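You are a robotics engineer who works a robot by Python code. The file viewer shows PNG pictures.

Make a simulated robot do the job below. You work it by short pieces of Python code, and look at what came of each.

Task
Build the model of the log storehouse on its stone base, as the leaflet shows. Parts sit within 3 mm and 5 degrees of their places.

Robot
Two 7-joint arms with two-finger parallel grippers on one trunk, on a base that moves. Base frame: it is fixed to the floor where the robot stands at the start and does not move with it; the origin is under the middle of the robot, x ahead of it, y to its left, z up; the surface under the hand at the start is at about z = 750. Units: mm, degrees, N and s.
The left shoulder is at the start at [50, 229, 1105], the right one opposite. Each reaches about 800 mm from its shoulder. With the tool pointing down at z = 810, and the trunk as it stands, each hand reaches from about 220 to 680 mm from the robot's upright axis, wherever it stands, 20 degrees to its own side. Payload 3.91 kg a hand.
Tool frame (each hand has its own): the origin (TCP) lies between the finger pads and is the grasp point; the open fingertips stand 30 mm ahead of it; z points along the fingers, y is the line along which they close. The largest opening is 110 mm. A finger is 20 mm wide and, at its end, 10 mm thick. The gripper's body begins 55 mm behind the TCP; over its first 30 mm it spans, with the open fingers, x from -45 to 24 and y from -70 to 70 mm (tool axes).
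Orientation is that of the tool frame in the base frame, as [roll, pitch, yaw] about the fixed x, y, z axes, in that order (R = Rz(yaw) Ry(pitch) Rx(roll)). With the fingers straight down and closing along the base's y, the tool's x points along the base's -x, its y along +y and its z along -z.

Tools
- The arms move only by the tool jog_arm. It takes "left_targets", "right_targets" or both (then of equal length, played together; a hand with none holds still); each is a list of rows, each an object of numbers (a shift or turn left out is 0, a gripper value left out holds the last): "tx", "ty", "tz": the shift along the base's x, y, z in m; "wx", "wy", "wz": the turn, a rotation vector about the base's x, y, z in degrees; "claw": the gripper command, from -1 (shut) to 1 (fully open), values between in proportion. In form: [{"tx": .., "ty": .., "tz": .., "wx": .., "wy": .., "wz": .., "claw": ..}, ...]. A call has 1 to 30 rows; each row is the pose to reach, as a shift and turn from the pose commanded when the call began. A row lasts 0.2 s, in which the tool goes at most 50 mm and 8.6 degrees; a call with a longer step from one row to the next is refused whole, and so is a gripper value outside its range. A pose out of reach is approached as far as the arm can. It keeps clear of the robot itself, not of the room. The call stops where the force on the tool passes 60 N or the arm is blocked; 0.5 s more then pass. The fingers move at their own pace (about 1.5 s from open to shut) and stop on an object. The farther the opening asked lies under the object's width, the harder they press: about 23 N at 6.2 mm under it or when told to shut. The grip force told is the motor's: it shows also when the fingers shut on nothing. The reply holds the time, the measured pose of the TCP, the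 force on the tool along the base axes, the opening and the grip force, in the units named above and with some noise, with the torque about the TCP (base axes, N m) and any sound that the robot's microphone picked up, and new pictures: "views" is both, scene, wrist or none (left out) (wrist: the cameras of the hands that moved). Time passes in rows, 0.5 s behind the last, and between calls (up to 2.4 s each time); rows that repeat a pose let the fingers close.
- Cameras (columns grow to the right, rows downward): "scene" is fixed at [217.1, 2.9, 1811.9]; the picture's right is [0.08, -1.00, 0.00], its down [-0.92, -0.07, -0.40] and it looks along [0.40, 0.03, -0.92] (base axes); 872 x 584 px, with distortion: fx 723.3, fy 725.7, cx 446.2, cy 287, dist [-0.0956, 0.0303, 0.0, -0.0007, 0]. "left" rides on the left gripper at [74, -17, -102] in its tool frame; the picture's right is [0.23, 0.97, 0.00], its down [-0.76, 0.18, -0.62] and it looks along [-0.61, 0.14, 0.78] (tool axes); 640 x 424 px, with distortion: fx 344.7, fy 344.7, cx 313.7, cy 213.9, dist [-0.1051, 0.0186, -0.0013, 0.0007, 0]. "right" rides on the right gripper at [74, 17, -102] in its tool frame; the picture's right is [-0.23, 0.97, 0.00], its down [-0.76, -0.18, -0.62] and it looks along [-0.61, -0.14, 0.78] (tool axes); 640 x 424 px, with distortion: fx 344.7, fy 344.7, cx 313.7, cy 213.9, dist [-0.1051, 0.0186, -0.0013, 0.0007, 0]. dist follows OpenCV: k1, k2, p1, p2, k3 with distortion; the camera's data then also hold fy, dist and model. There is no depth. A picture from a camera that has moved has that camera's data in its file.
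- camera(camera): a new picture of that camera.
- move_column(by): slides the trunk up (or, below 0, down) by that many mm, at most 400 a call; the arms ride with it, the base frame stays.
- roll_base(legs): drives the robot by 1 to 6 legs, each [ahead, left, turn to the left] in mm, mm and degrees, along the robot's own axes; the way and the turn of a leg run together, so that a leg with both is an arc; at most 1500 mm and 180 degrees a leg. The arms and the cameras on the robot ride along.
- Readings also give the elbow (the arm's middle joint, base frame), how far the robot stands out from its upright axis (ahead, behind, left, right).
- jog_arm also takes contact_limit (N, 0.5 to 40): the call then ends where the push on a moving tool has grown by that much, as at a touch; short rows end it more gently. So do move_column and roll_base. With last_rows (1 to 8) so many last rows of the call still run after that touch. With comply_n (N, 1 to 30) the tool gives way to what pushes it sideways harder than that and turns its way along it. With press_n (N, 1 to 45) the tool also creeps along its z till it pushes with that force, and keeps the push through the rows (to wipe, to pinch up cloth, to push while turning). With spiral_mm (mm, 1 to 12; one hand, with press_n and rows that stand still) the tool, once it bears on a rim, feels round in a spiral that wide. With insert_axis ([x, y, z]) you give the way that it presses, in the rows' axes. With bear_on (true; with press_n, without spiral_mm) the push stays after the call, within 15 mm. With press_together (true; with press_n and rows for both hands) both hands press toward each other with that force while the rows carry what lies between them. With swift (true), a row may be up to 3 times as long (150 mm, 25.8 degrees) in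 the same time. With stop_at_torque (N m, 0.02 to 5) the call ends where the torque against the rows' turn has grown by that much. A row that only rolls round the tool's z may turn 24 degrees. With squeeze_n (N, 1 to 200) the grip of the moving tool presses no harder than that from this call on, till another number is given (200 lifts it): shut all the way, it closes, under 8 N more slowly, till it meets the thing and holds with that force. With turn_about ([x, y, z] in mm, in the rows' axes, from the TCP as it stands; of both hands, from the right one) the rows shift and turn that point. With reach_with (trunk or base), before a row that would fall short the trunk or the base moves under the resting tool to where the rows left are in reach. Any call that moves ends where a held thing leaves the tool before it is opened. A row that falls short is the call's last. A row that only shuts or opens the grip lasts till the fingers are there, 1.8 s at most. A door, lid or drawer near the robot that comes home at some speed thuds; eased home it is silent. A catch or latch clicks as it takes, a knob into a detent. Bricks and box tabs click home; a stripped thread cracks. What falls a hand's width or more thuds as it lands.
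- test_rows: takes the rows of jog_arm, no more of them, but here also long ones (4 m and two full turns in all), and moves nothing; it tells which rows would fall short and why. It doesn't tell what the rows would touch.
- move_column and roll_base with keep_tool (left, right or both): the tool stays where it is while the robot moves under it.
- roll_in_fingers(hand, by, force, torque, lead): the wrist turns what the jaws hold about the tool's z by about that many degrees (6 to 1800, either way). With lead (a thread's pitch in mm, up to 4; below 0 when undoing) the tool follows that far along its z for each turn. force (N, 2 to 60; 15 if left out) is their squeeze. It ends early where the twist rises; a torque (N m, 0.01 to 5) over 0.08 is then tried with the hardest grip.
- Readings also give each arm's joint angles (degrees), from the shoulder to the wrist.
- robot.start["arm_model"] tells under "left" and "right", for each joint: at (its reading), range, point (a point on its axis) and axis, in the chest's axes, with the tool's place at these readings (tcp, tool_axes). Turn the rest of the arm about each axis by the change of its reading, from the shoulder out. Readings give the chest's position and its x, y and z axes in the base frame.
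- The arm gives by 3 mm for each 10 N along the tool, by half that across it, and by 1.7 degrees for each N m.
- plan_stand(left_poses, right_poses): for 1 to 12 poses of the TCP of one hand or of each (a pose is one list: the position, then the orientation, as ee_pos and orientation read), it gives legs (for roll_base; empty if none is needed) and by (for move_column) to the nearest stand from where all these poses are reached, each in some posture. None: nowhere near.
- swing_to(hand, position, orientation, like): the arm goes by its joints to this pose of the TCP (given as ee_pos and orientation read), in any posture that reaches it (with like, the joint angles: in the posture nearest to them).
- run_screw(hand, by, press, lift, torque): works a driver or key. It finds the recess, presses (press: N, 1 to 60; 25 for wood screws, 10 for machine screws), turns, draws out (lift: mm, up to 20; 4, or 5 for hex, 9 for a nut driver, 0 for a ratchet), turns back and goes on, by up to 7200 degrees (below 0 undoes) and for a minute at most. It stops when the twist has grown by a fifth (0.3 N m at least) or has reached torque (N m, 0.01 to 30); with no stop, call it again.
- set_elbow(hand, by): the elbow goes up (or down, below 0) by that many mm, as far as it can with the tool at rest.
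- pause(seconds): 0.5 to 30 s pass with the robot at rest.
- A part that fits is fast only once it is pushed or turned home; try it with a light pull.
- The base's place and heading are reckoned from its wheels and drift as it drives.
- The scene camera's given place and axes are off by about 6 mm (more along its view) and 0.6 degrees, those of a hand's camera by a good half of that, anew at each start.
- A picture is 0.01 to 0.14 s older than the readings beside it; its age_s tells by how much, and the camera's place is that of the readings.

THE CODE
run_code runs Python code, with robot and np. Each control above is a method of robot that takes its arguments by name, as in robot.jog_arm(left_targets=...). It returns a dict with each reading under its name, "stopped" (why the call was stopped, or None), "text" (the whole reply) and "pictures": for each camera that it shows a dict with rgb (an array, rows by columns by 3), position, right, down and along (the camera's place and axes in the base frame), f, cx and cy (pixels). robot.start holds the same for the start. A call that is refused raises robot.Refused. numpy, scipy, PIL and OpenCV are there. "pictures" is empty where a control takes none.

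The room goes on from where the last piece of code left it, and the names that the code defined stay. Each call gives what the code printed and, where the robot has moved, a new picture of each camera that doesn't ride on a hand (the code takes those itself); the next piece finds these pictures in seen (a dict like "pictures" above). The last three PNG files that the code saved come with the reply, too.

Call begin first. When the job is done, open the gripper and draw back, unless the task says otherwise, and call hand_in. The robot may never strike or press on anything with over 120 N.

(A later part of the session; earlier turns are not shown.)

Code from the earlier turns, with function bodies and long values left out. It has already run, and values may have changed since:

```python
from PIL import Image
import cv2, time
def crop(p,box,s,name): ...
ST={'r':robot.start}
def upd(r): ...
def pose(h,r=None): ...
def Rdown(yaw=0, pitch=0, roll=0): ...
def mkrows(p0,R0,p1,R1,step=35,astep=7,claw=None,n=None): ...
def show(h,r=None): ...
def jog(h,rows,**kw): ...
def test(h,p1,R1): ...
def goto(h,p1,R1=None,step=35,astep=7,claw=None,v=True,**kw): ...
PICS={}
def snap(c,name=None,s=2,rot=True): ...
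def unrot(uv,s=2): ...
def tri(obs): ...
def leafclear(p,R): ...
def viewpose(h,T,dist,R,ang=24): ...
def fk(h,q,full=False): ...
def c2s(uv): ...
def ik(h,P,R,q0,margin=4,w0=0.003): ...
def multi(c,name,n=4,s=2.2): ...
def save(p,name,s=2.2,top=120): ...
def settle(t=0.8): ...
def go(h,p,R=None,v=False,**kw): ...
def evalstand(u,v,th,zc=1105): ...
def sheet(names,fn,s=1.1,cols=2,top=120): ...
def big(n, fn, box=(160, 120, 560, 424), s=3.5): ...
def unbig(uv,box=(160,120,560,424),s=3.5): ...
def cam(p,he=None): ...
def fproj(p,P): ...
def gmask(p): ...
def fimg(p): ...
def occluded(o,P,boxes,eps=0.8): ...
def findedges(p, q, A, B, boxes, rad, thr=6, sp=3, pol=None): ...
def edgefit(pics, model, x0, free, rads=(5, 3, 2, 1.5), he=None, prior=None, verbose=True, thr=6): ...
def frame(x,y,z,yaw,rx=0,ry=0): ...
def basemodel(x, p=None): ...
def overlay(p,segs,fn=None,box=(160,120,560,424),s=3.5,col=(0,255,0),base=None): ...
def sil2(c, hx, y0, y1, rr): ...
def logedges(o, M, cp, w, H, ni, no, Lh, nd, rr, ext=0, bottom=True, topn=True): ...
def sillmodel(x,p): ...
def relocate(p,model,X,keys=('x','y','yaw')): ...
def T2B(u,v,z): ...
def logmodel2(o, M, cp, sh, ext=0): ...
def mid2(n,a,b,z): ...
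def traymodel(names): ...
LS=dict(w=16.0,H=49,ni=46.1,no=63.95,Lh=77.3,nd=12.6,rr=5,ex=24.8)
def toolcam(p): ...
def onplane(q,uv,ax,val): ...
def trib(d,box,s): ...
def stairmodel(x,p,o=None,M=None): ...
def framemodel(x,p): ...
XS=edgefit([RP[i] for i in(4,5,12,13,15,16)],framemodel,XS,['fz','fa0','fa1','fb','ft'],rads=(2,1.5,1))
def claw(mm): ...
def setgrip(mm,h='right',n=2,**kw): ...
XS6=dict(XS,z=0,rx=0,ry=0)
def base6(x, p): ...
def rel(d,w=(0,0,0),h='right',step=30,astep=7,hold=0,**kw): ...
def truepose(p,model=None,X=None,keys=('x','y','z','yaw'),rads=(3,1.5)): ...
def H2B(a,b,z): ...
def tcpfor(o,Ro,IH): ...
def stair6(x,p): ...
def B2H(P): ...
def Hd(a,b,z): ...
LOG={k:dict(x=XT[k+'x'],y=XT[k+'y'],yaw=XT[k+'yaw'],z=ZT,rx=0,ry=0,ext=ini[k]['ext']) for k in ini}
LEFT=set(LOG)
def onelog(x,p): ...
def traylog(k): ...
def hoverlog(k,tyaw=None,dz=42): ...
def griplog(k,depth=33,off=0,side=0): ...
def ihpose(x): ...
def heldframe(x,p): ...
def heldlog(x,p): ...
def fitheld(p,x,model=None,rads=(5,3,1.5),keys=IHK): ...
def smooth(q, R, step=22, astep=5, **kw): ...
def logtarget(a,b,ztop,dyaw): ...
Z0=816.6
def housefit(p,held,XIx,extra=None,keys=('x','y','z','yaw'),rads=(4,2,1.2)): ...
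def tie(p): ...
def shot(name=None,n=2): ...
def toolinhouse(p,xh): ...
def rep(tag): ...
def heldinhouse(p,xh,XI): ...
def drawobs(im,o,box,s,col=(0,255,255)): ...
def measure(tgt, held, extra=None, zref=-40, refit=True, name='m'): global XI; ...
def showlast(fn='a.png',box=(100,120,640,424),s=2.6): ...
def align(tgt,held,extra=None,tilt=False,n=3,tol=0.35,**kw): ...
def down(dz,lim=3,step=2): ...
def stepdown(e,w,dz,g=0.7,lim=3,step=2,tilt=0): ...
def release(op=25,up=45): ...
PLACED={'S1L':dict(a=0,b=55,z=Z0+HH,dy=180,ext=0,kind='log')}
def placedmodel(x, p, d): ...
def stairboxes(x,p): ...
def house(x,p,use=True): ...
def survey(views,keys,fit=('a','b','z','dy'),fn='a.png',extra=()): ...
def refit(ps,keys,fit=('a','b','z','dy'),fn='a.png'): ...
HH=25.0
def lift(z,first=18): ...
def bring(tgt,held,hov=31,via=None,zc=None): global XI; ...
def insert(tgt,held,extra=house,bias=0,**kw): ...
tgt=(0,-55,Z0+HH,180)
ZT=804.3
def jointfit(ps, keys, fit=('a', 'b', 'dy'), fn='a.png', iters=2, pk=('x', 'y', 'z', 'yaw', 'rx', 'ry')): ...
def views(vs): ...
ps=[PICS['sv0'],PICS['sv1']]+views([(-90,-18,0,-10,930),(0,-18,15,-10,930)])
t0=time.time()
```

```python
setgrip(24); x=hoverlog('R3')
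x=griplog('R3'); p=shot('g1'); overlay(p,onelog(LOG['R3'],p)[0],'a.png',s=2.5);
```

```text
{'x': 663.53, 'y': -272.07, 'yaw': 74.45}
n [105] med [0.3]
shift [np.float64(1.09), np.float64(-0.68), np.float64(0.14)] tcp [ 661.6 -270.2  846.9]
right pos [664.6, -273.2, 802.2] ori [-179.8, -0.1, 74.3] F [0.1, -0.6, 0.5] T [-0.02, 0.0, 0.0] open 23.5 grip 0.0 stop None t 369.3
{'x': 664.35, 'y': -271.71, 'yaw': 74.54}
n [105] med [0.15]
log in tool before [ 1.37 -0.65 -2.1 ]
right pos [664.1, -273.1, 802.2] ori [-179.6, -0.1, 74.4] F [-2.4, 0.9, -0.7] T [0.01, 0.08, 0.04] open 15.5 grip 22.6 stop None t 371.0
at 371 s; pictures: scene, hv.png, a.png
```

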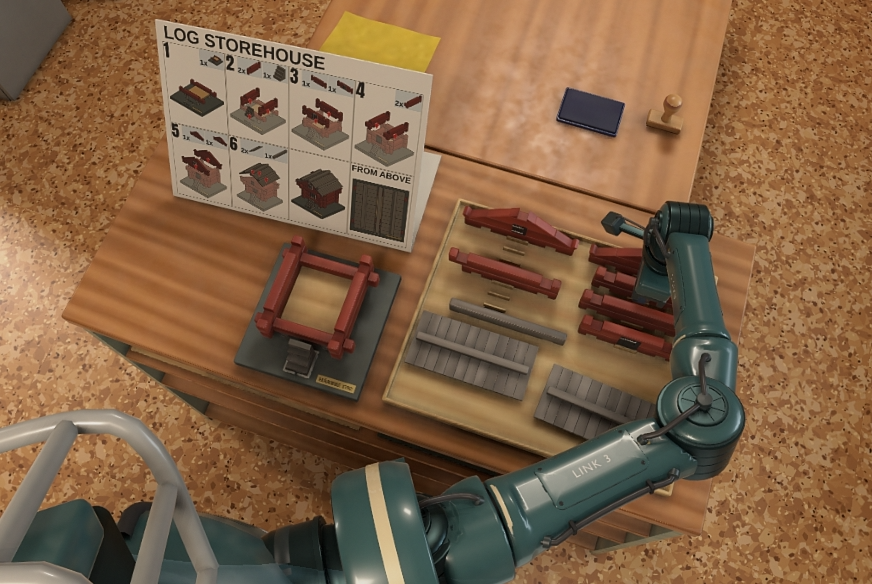

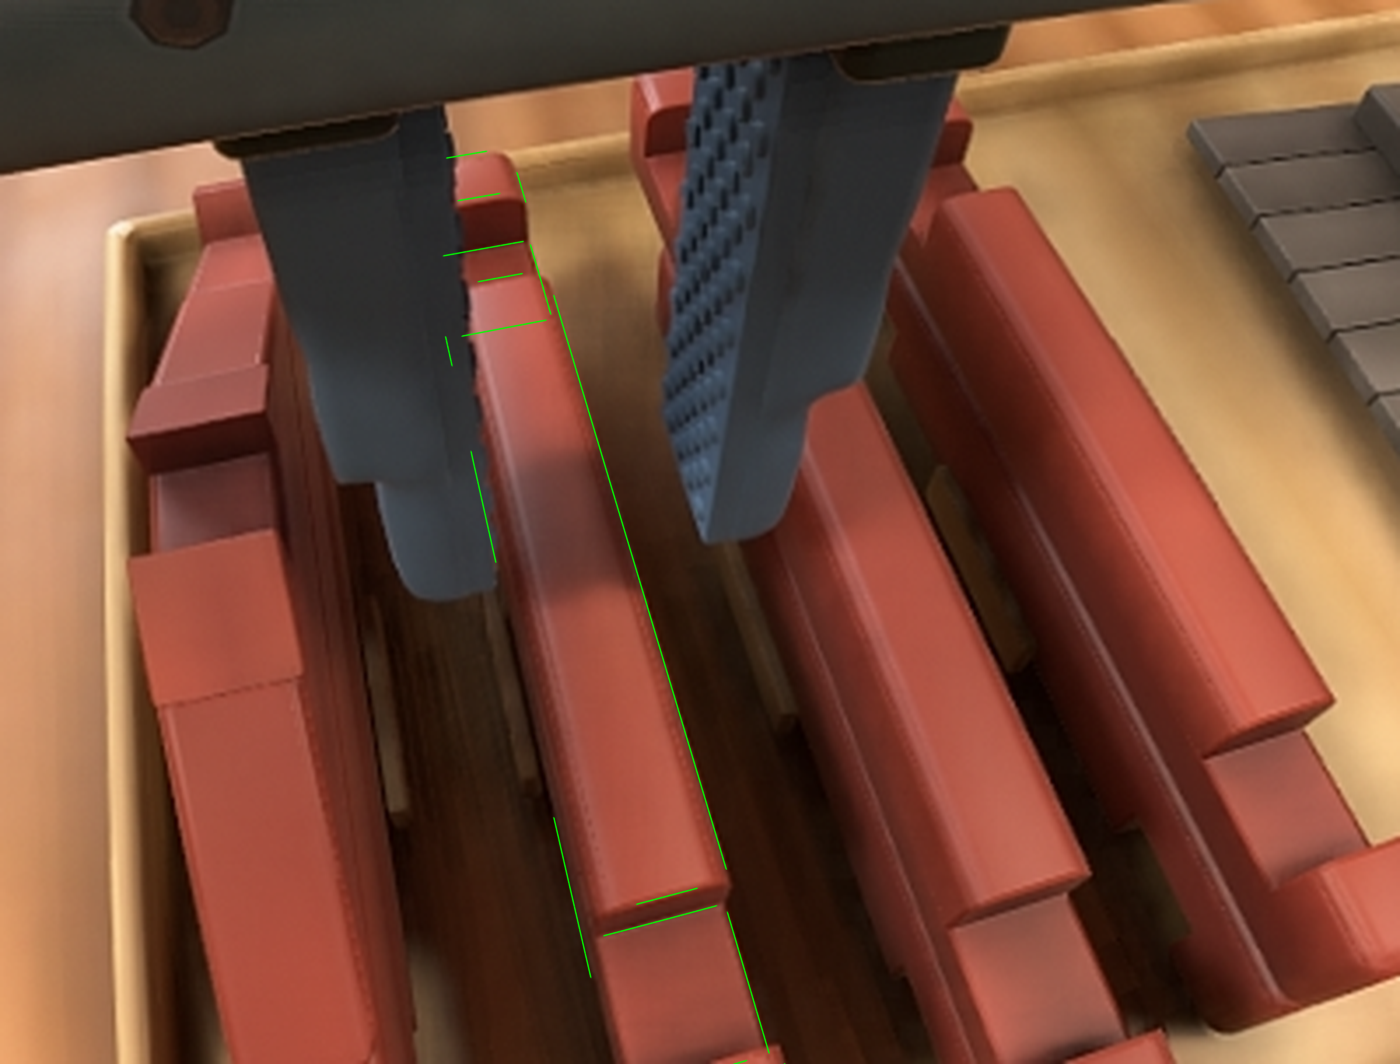

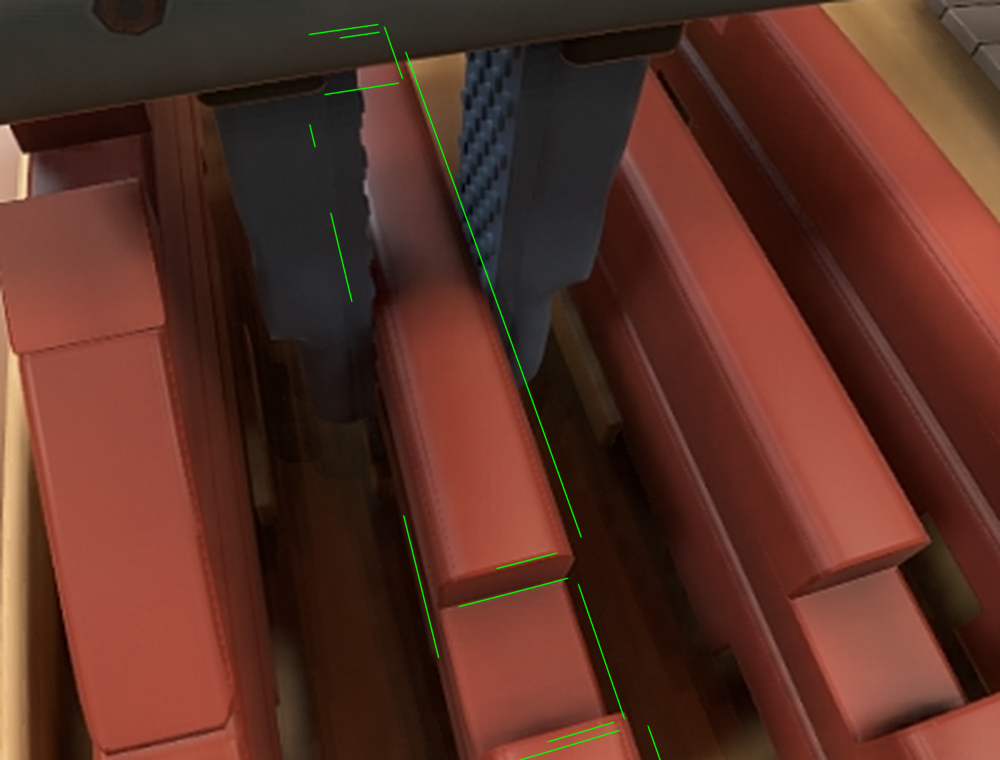

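```python
LEFT.discard('R3'); XI=dict(ix=0.6,iy=0.35,iz=-1.5,iyaw=-0.7,irx=-0.3,iry=-0.5,ext=0)
lift(915); tgt=(55.45,-0.2,Z0+2*HH,90); bring(tgt,heldlog,hov=33,via=[(620,0,-104)])
e,w=measure(tgt,heldlog,house); e,w=measure(tgt,heldlog,house); showlast()
```

```text
right pos [657.5, 207.5, 914.3] ori [179.7, 0.4, 77.0] F [0.8, 0.4, -1.6] T [-0.02, 0.02, -0.03] open 15.5 grip 22.7 stop None t 383.7
house d [ 1.07  0.94  1.71 -0.02] n 336 med 0.2
  IH [ 0.76  0.8  -1.4  -0.37  0.18  1.1 ] (92, np.float64(0.11)) err a,b,z [ 0.03 -1.92 31.61] rot [-1.77  0.89  0.53]
house d [ 1.07  0.94  1.71 -0.02] n 331 med 0.19
  IH [ 0.76  0.8  -1.38 -0.36  0.18  1.11] (92, np.float64(0.11)) err a,b,z [ 0.03 -1.94 31.6 ] rot [-1.78  0.9   0.54]
at 385 s; pictures: scene, a.png
```

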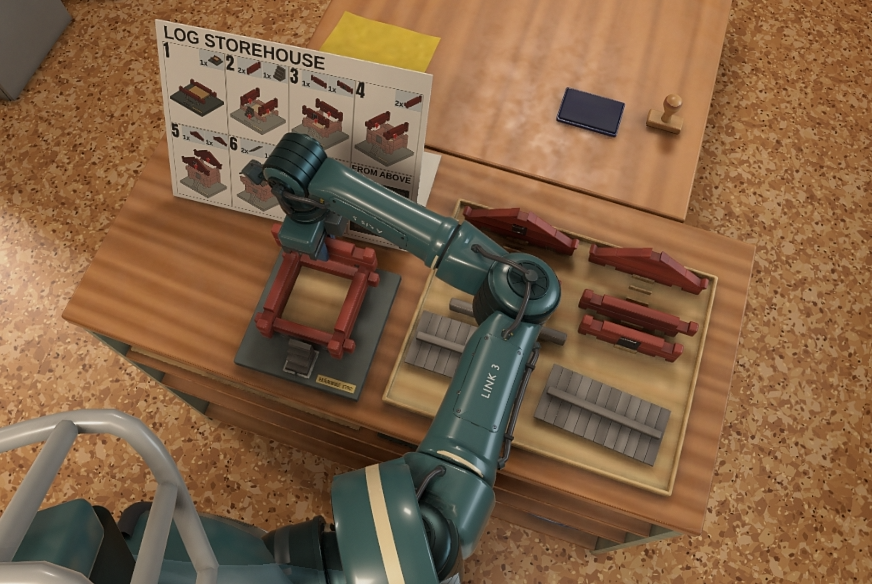

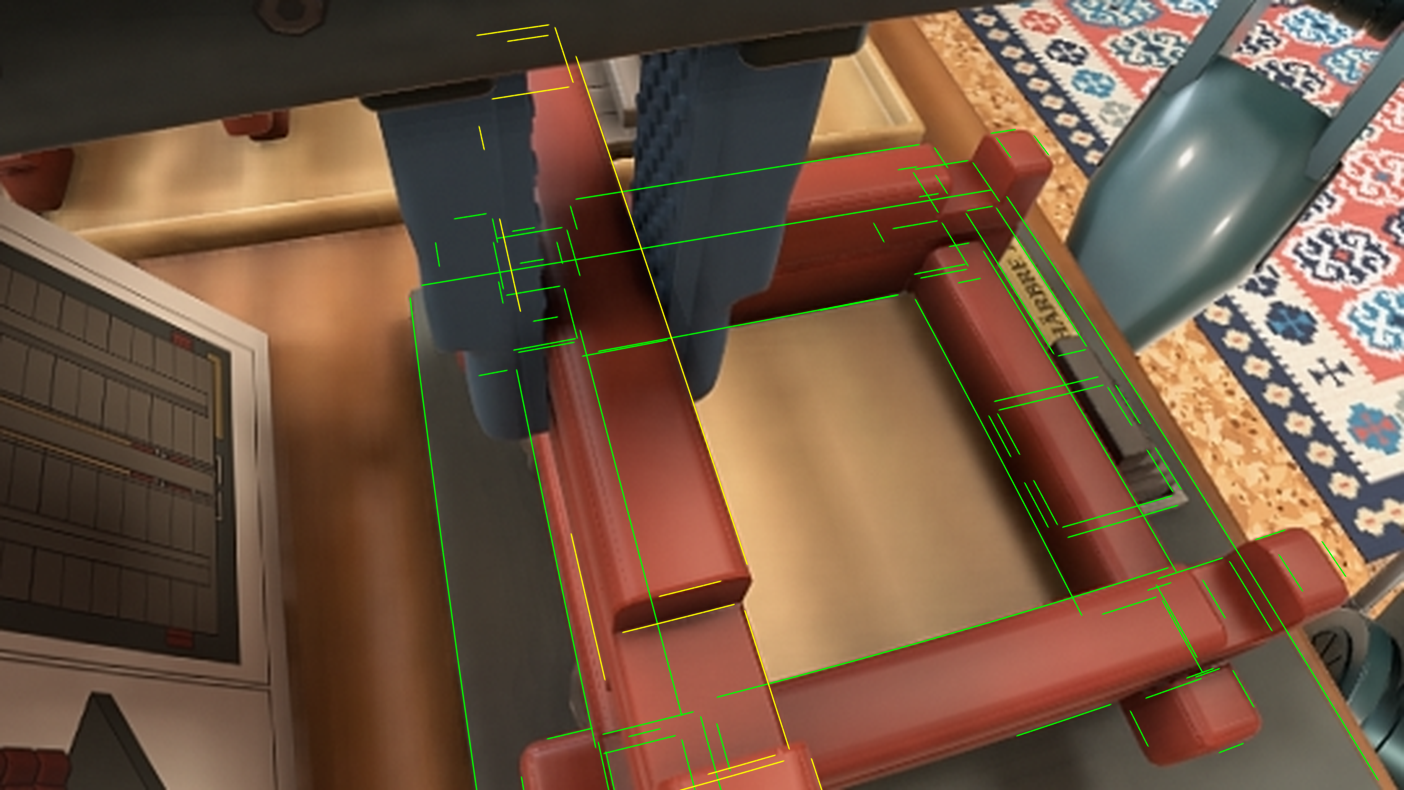

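```python
IHK=['ix','iy','iz','iyaw']; XI.update(irx=0,iry=0)
e,w=measure(tgt,heldlog,house)
st,e,w=insert(tgt,heldlog,bias=1.5); showlast()
```

```text
house d [ 1.07  0.94  1.71 -0.02] n 333 med 0.19
  IH [ 0.75  0.54 -0.47 -0.62] (92, np.float64(0.14)) err a,b,z [-0.13 -1.19 30.69] rot [-0.67  0.72  0.27]
house d [ 1.07  0.93  1.71 -0.02] n 334 med 0.19
  IH [ 0.71  0.52 -0.36 -0.62] (92, np.float64(0.14)) err a,b,z [-0.15 -1.23 30.58] rot [-0.67  0.72  0.28]
down 6.1 free z 891.5 F [0.03, 0.25, -0.68] T [0.0, 0.02, -0.03] open 15.5
house d [ 0.09  1.2   1.27 -0.01] n 332 med 0.25
  IH [ 0.68  0.46 -0.18 -0.63] (93, np.float64(0.16)) err a,b,z [-0.34  0.04 23.74] rot [-0.66  0.74  0.23]
down 5.2 free z 886.8 F [0.07, 0.07, -0.8] T [0.01, 0.0, 0.01] open 15.5
house d [ 0.87  1.1   1.69 -0.06] n 335 med 0.3
  IH [ 1.32  1.53 -4.05 -0.64] (93, np.float64(0.31)) err a,b,z [ 0.71  0.81 22.29] rot [-0.63  0.7  -0.24]
down 9.3 free z 878.2 F [0.02, 0.13, -0.64] T [-0.02, 0.0, -0.02] open 15.5
house d [0.8  0.71 1.85 0.01] n 321 med 0.27
  IH [ 0.97  1.1  -2.52 -0.67] (94, np.float64(0.18)) err a,b,z [ 0.21 -0.86 11.86] rot [-0.7   0.74 -0.37]
down 6.4 free z 871.0 F [-0.09, 0.01, -0.68] T [-0.03, 0.05, 0.01] open 15.5
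house d [1.39 0.13 2.13 0.06] n 319 med 0.28
  IH [ 0.94  1.1  -2.33 -0.62] (76, np.float64(0.31)) err a,b,z [ 0.42 -0.14  4.57] rot [-0.59  0.72  0.14]
down 10.1 STOP stopped in row 10 (right hand): the force on the tool changed by as mu z 863.9 F [0.51, 0.09, 0.4] T [0.04, -0.02, -0.04] open 15.5
house d [0.45 1.33 0.92 0.12] n 304 med 0.26
  IH [ 0.93  1.   -2.27 -1.07] (74, np.float64(0.2)) err a,b,z [-0.39  0.23 -1.45] rot [-0.57  0.7  -0.37]
at 398 s; pictures: scene, a.png
```

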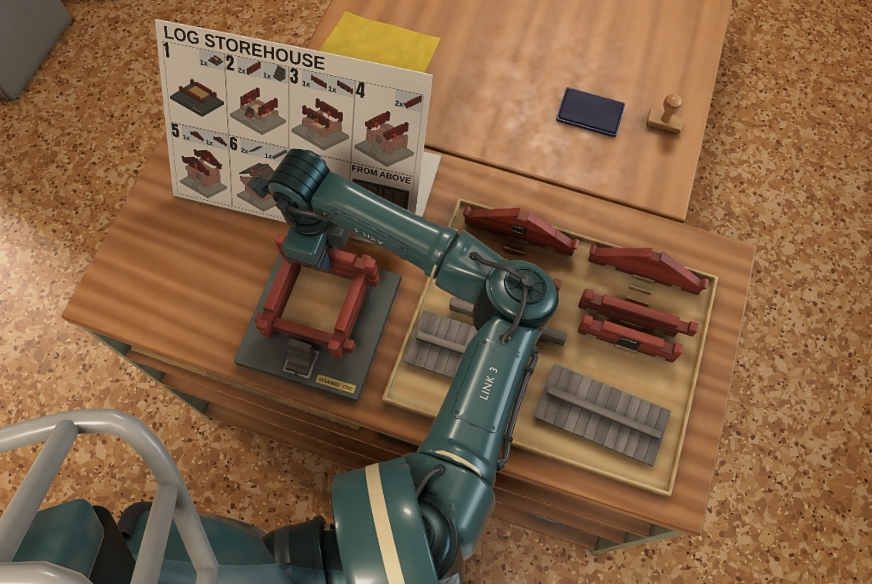

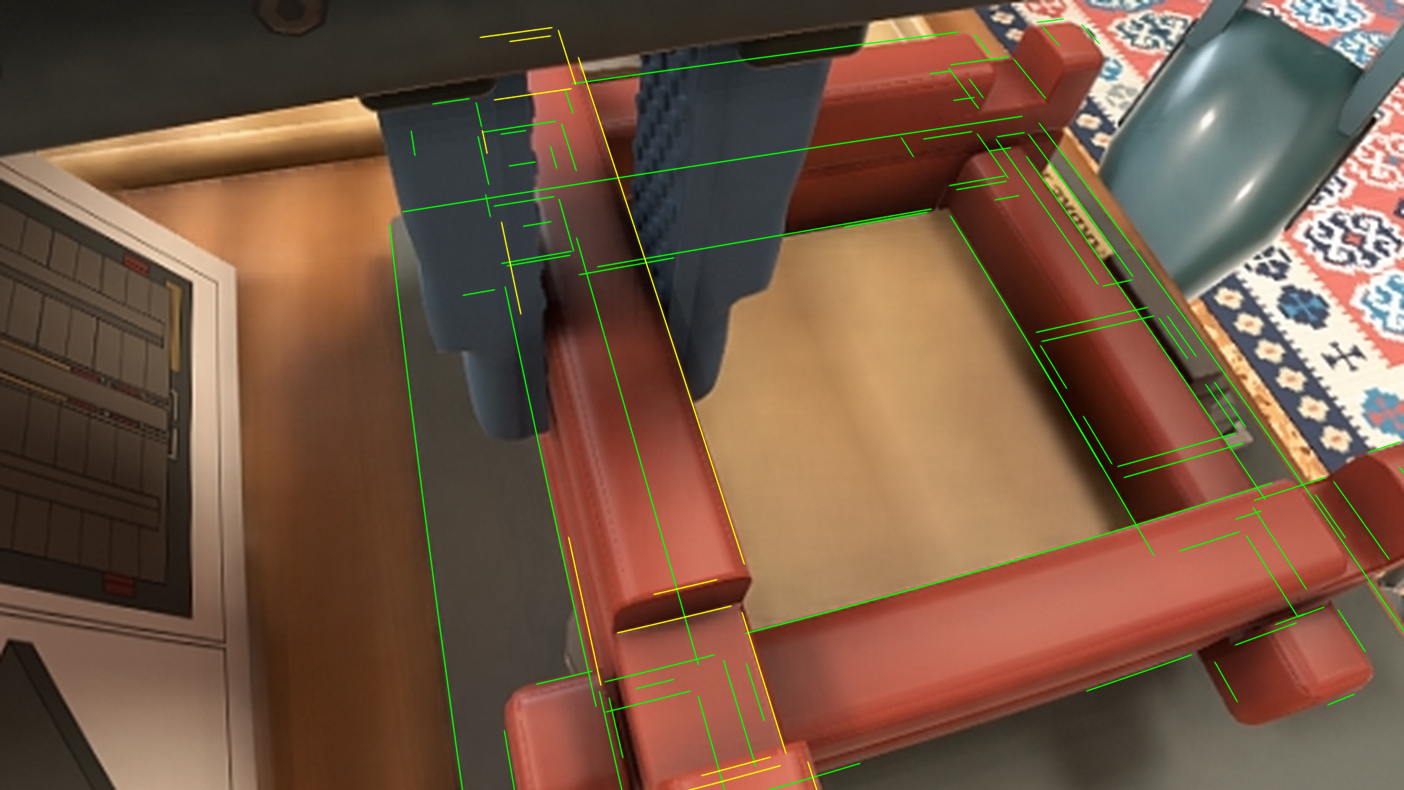

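```python
release(); rel((0,0,15))
PLACED['B1']=dict(a=55.2,b=-0.1,z=Z0+2*HH,dy=90,ext=0,kind='log',ok=False)
setgrip(26); x=hoverlog('R1')
x=griplog('R1'); p=shot('g1'); overlay(p,onelog(LOG['R1'],p)[0],'a.png',s=2.5);
```

```text
{'x': 584.23, 'y': -251.17, 'yaw': 74.61}
n [106] med [0.16]
shift [np.float64(0.95), np.float64(-0.09), np.float64(-0.0)] tcp [ 584.  -250.8  846.5]
right pos [583.0, -251.8, 801.0] ori [180.0, -0.2, 74.6] F [0.4, -0.3, -0.1] T [0.0, 0.0, 0.0] open 25.4 grip 0.1 stop None t 412.0
{'x': 584.38, 'y': -250.96, 'yaw': 74.59}
n [103] med [0.24]
log in tool before [ 1.19  1.11 -3.3 ]
right pos [583.1, -251.6, 801.0] ori [179.7, 0.2, 74.5] F [-0.1, 0.5, -0.5] T [0.02, 0.01, 0.01] open 15.5 grip 23.6 stop None t 413.7
at 414 s; pictures: scene, hv.png, a.png
```

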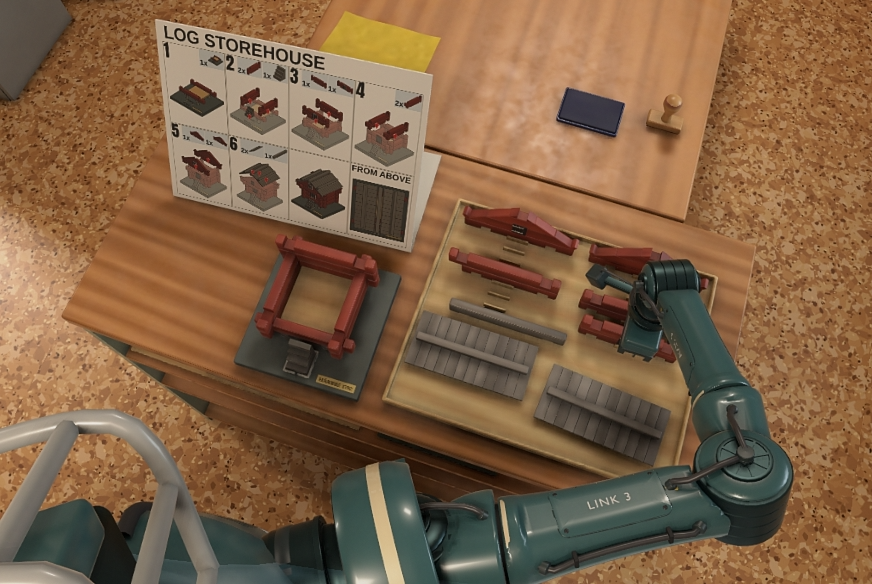

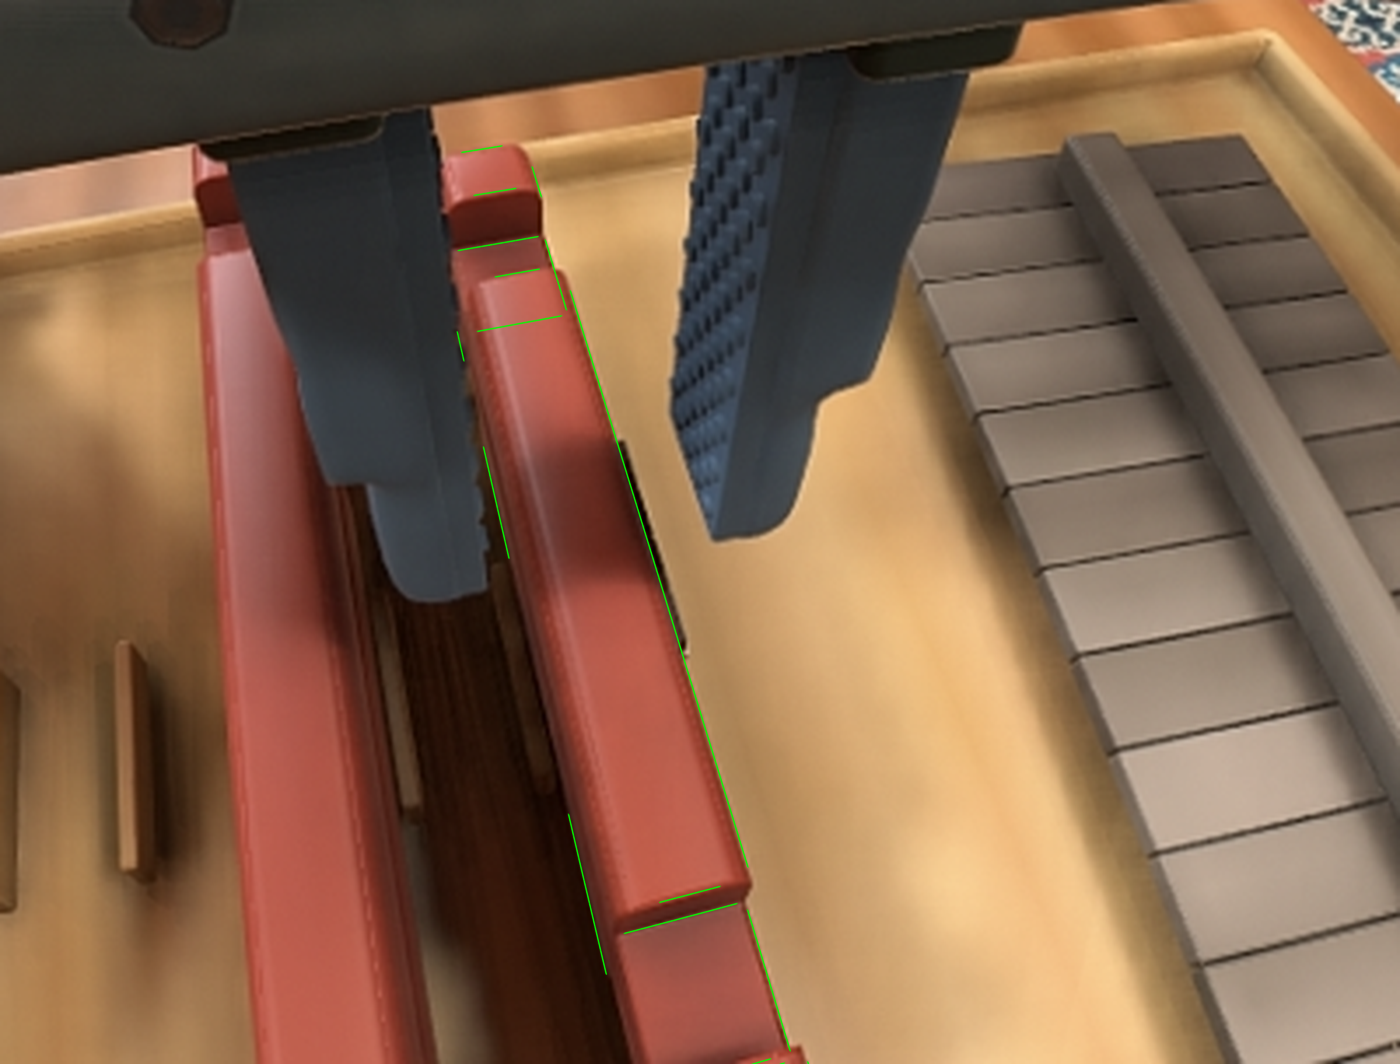

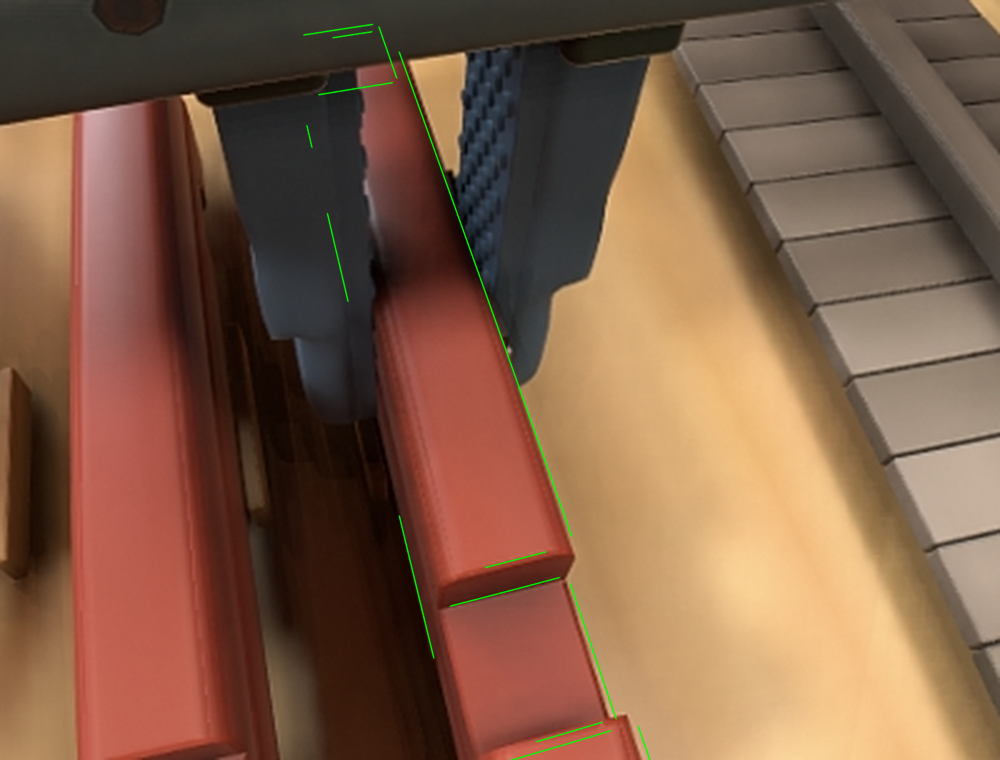

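```python
def inhand(x0,model=heldlog,bias=1.6):
    p=shot('ih'); x=edgefit([p],model,x0,['ix','iy','iz','iyaw'],rads=(3,2,1.5))
    x['iz']-=bias; x=edgefit([p],model,x,['ix','iy','iyaw'],rads=(1.5,))
    overlay(p,model(x,p)[0],'ih.png',box=(220,130,480,424),s=2.5); return x
LEFT.discard('R1'); lift(915)
smooth([560,40,915],Rdown(-104))
XI=inhand(dict(ix=0.6,iy=0.45,iz=-1.8,iyaw=-0.62,irx=0,iry=0,ext=0))
tgt=(-54.55,-0.5,Z0+2*HH,90); bring(tgt,heldlog,hov=32)
e,w=measure(tgt,heldlog,house,refit=False); showlast()
```

```text
{'ix': 1.09, 'iy': 0.66, 'iz': -2.16, 'iyaw': -0.68}
n [89] med [0.19]
{'ix': 1.28, 'iy': 0.64, 'iyaw': -1.04}
n [76] med [0.15]
right pos [549.7, 233.7, 914.6] ori [-179.9, 0.1, 77.8] F [-0.2, -0.1, -0.7] T [-0.01, 0.01, -0.02] open 15.5 grip 23.0 stop None t 426.4
house d [ 0.5  -1.28 -0.95 -0.01] n 227 med 0.17
  IH [ 1.28  0.64 -3.76 -1.04] (76, np.float64(0.15)) err a,b,z [-0.07 -0.59 31.57] rot [-0.17  0.02  0.28]
at 428 s; pictures: scene, ih.png, a.png
```

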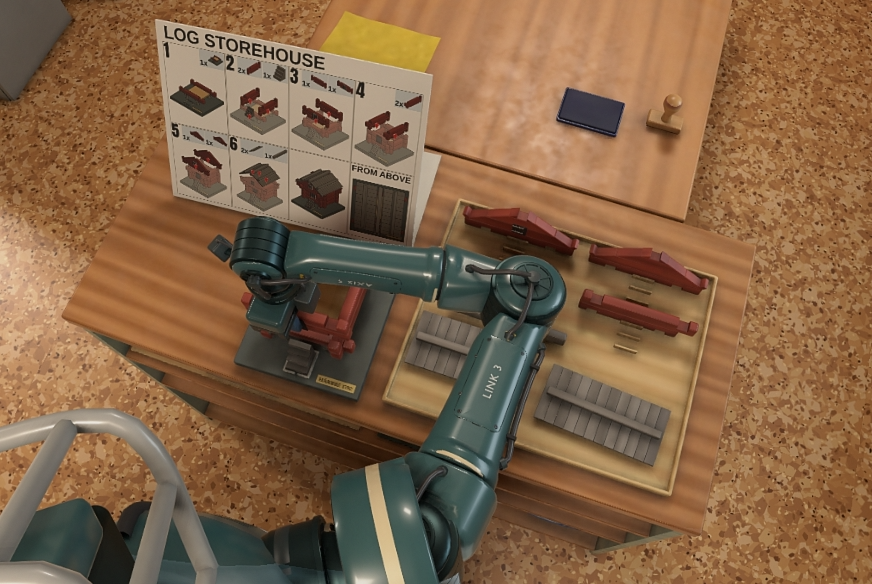

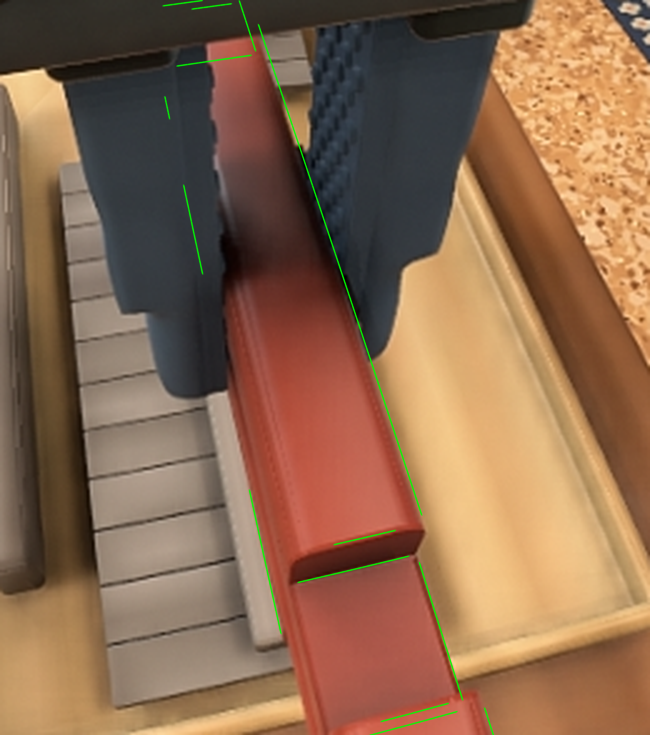

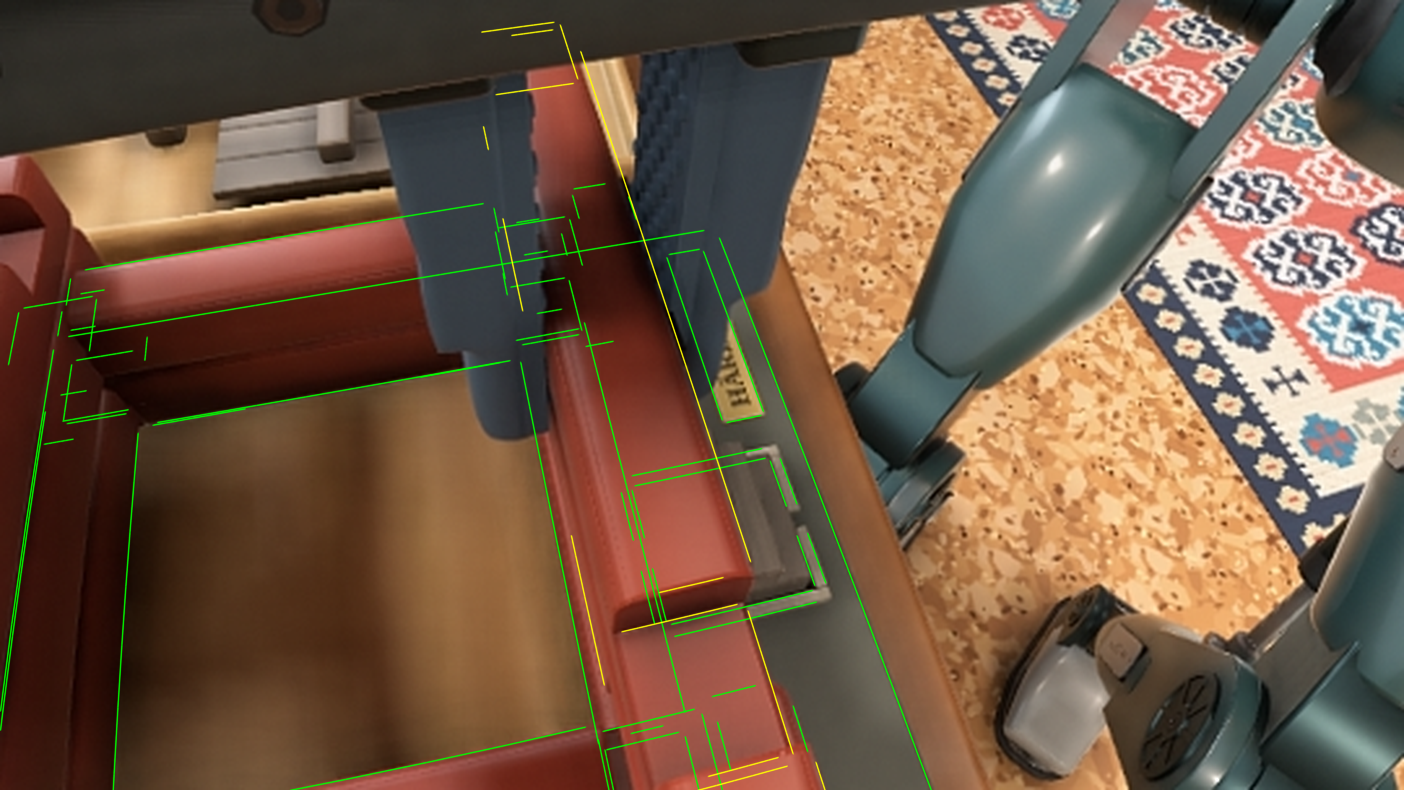

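```python
XI.update(iy=0.85,iyaw=-0.68)
st,e,w=insert(tgt,heldlog,refit=False); showlast()
```

```text
house d [ 0.5  -1.29 -0.96 -0.01] n 227 med 0.18
  IH [ 1.28  0.85 -3.76 -0.68] (227, np.float64(0.17)) err a,b,z [ 0.14 -0.58 31.58] rot [-0.17  0.02  0.64]
down 5.6 free z 889.9 F [-0.03, -0.33, -0.57] T [0.0, -0.02, 0.04] open 15.5
house d [ 0.4  -0.5   0.35 -0.01] n 233 med 0.2
  IH [ 1.28  0.85 -3.76 -0.68] (227, np.float64(0.18)) err a,b,z [-0.26  0.48 26.41] rot [-0.29  0.08 -0.34]
down 6.4 free z 882.5 F [-0.14, -0.01, -0.56] T [0.02, -0.04, 0.01] open 15.5
house d [ 0.36  0.71 -0.63  0.02] n 227 med 0.25
  IH [ 1.28  0.85 -3.76 -0.68] (233, np.float64(0.2)) err a,b,z [-0.18  0.18 19.92] rot [-0.26  0.13  0.12]
down 5.4 free z 877.3 F [0.33, 0.0, -0.93] T [-0.03, 0.0, 0.02] open 15.5
house d [ 0.11 -0.27  0.23  0.13] n 207 med 0.29
  IH [ 1.28  0.85 -3.76 -0.68] (227, np.float64(0.25)) err a,b,z [ 0.3   0.21 13.91] rot [-0.25  0.15 -0.05]
down 6.9 free z 869.8 F [0.11, 1.96, 0.14] T [0.09, 0.03, 0.03] open 15.5
house d [1.02 0.37 0.05 0.29] n 218 med 0.3
  IH [ 1.28  0.85 -3.76 -0.68] (207, np.float64(0.29)) err a,b,z [ 0.45 -0.75  6.77] rot [-0.14  0.1  -0.12]
down 10.8 STOP stopped in row 11 (right hand): the force on the tool changed by as mu z 863.5 F [-0.07, 0.19, 0.03] T [0.0, -0.01, -0.05] open 15.5
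house d [ 1.7  -0.01  1.66  0.23] n 179 med 0.29
  IH [ 1.28  0.85 -3.76 -0.68] (218, np.float64(0.3)) err a,b,z [-0.81 -0.9  -1.59] rot [-0.24  0.08 -0.16]
at 440 s; pictures: scene, a.png
```

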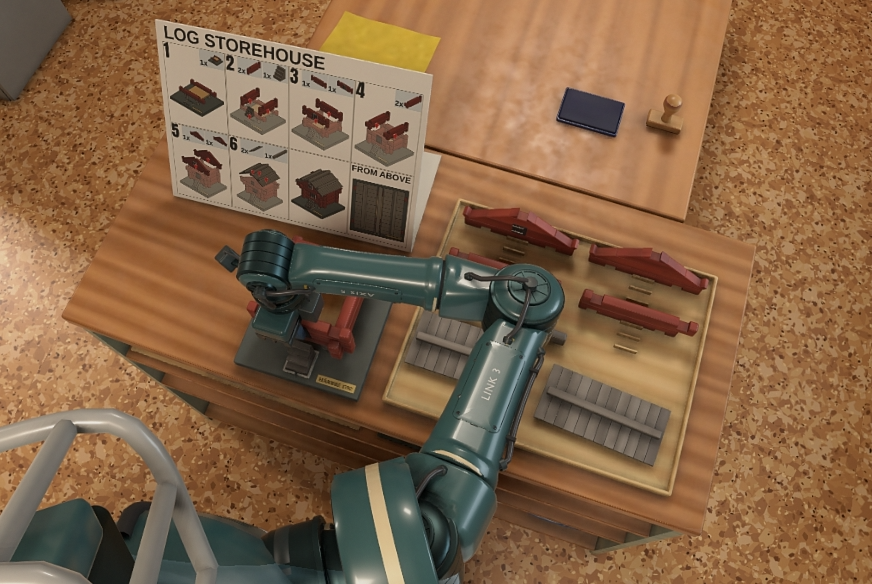

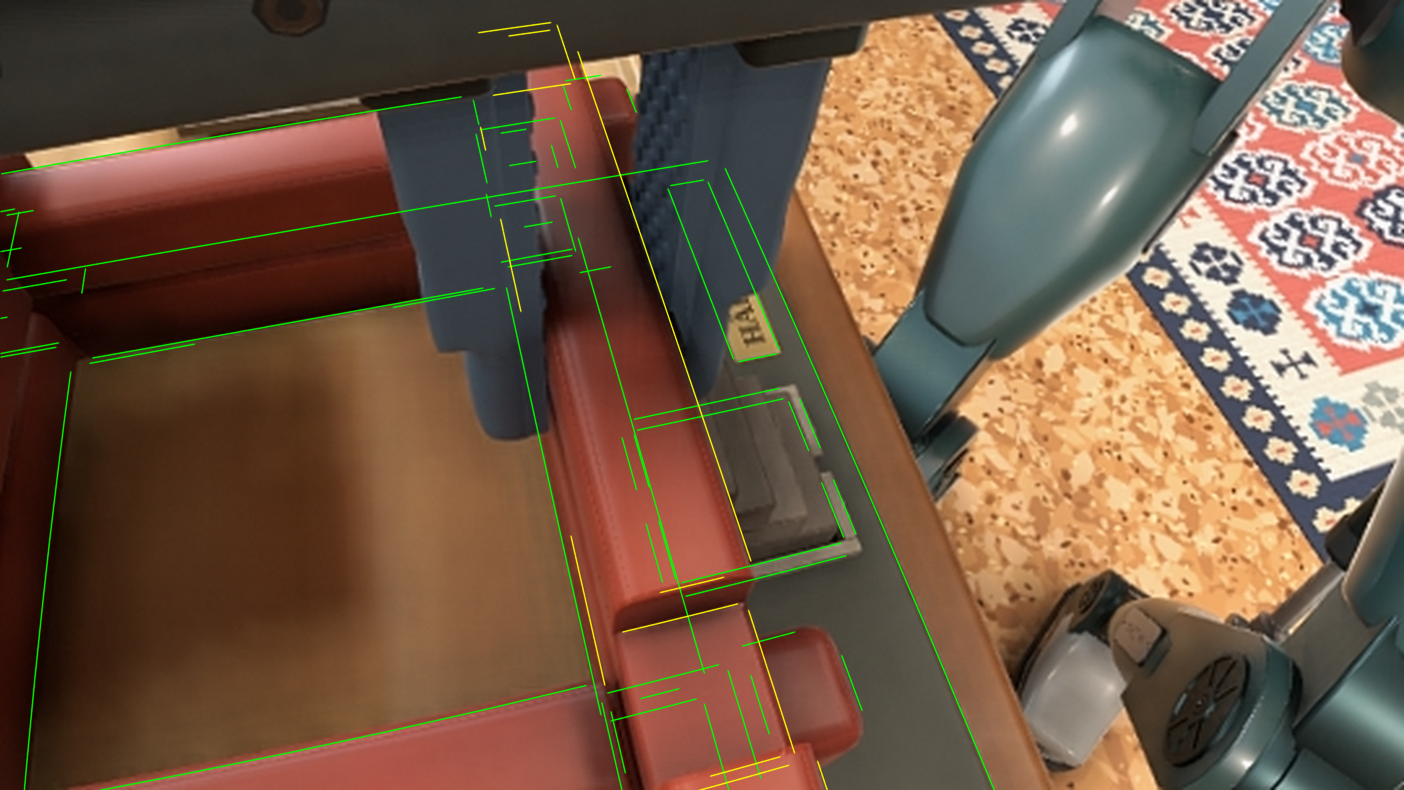

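```python
release(); rel((0,0,30)); setgrip(110)
PLACED['F1']=dict(a=-55,b=-0.9,z=Z0+2*HH,dy=90,ext=0,kind='log',ok=False)
ps=views([(-90,0,0,20,955),(-90,-18,0,-10,955),(0,-18,15,-10,955),(0,0,-25,0,955)])
qs=jointfit(ps,['B1','F1','S1R','S1L'])
```

```text
B1 {'a': 54.65, 'b': 0.77, 'dy': 90.33}
n [96, 95, 89, 86] med [0.21, 0.14, 0.18, 0.45]
F1 {'a': -54.88, 'b': -0.32, 'dy': 89.9}
n [101, 100, 92, 112] med [0.64, 0.58, 0.28, 0.25]
S1R {'a': 0.51, 'b': -55.35, 'dy': 180.18}
n [65, 56, 59, 63] med [0.3, 0.12, 0.12, 0.44]
S1L {'a': 0.02, 'b': 54.65, 'dy': 180.06}
n [65, 53, 64, 54] med [0.17, 0.1, 0.31, 0.21]
view [-0.22  1.5   0.61 -0.01  0.08  0.37] 0.24
view [ 0.65 -0.14  1.04  0.12  0.03  0.37] 0.15
view [-0.59 -1.09  0.56  0.18 -0.49 -0.2 ] 0.19
view [-0.2  -0.62 -0.32  0.15 -0.21 -0.81] 0.22
at 456 s; pictures: scene, a.png
```

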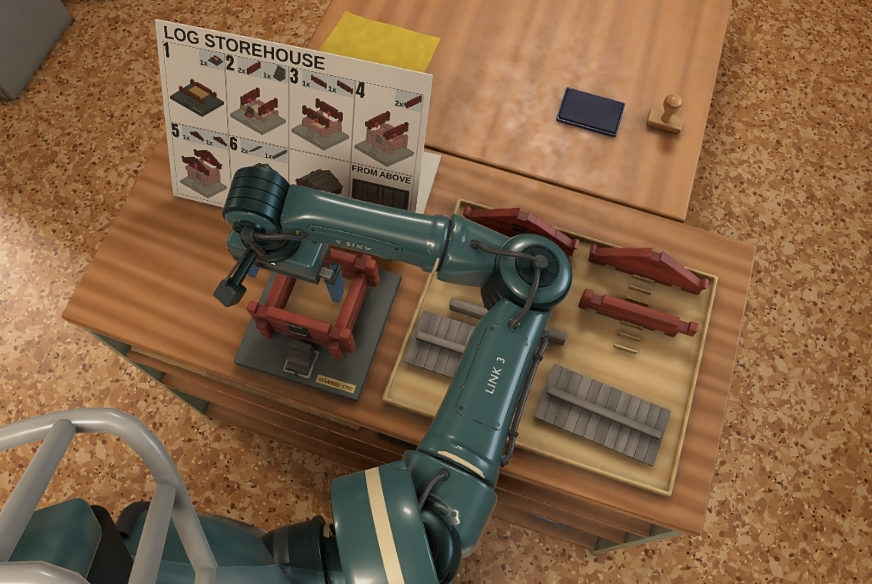

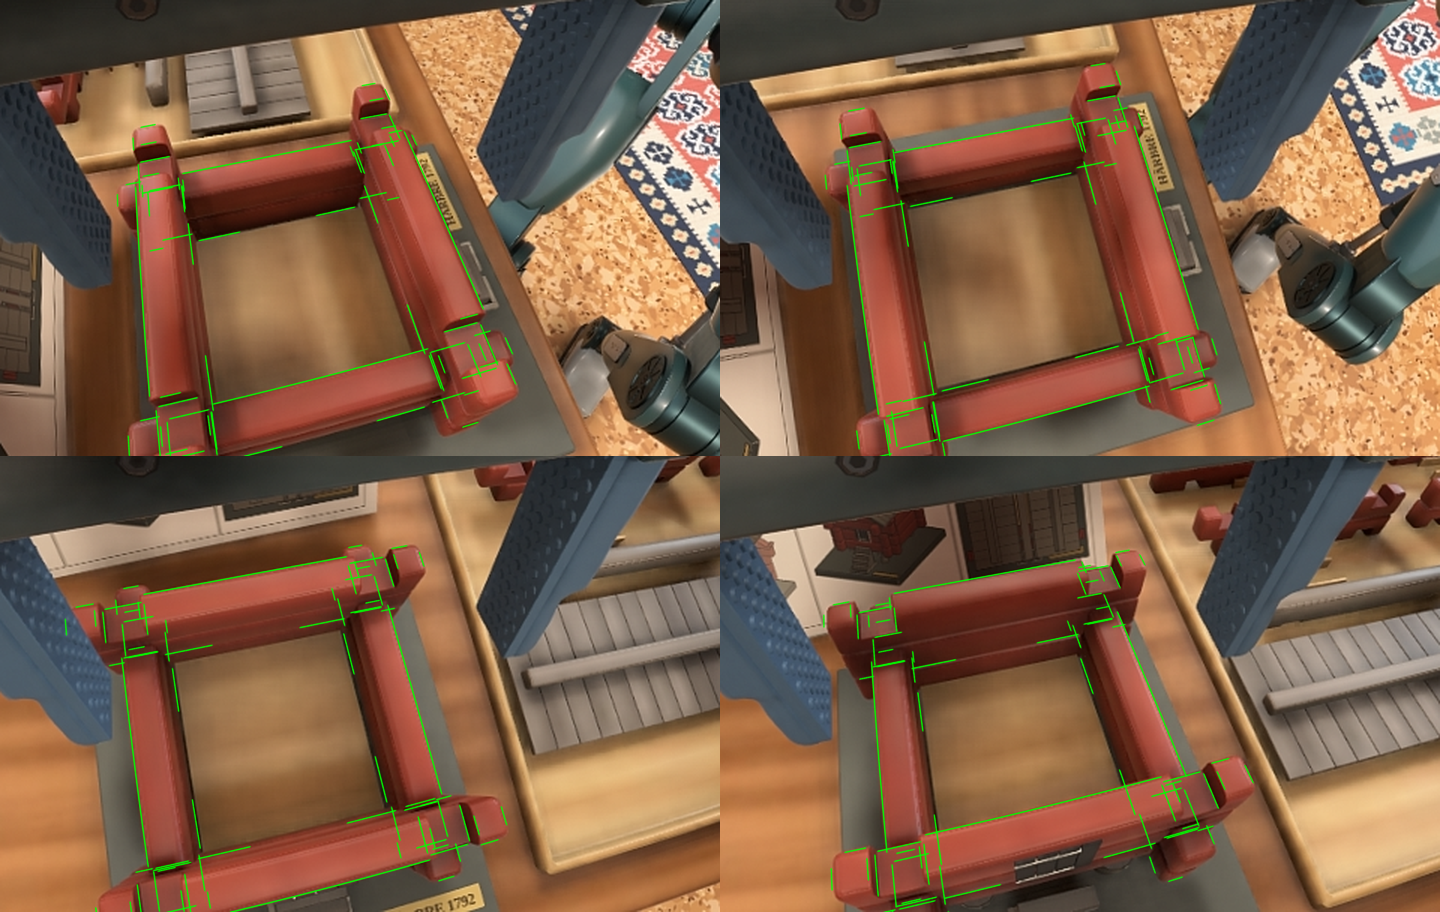

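```python
def housefit(p,held,XIx,extra=None,keys=('x','y','z','yaw','rx','ry'),rads=(4,2,1.2)):
    hb=held(XIx,p)[1]; extra=extra or house
    def m(x,p):
        S,B=extra(x,p); return S,B+hb
    x=edgefit([p],m,XS6,list(keys[:4]),rads=rads[:2],prior={'z':2},verbose=False)
    x=edgefit([p],m,x,list(keys),rads=rads[1:],prior={'rx':0.15,'ry':0.15,'z':1},verbose=False); print('house d',np.array([x[k]-XS6[k] for k in keys]),'n',len(edgefit.rs[0]),'med',np.median(np.abs(edgefit.rs[0])).round(2))
    return x,m
setgrip(26); x=hoverlog('L2')
x=griplog('L2',off=22); p=shot('g1'); overlay(p,onelog(LOG['L2'],p)[0],'a.png',s=2.5);
```

```text
{'x': 676.07, 'y': -67.73, 'yaw': 74.51}
n [84] med [0.15]
shift [np.float64(2.22), np.float64(1.79), np.float64(-0.08)] tcp [674.  -69.4 846. ]
right pos [682.1, -47.6, 802.1] ori [179.9, 0.0, 74.7] F [-0.2, 0.9, -0.3] T [0.0, 0.01, 0.02] open 25.7 grip 0.1 stop None t 467.0
{'x': 675.88, 'y': -68.62, 'yaw': 74.59}
n [101] med [0.15]
log in tool before [-21.91  -0.45  -2.2 ]
right pos [682.2, -47.3, 802.1] ori [-179.8, 0.1, 74.6] F [-0.3, -0.6, -0.4] T [-0.02, 0.01, -0.02] open 15.3 grip 23.3 stop None t 468.8
at 469 s; pictures: scene, hv.png, a.png
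```

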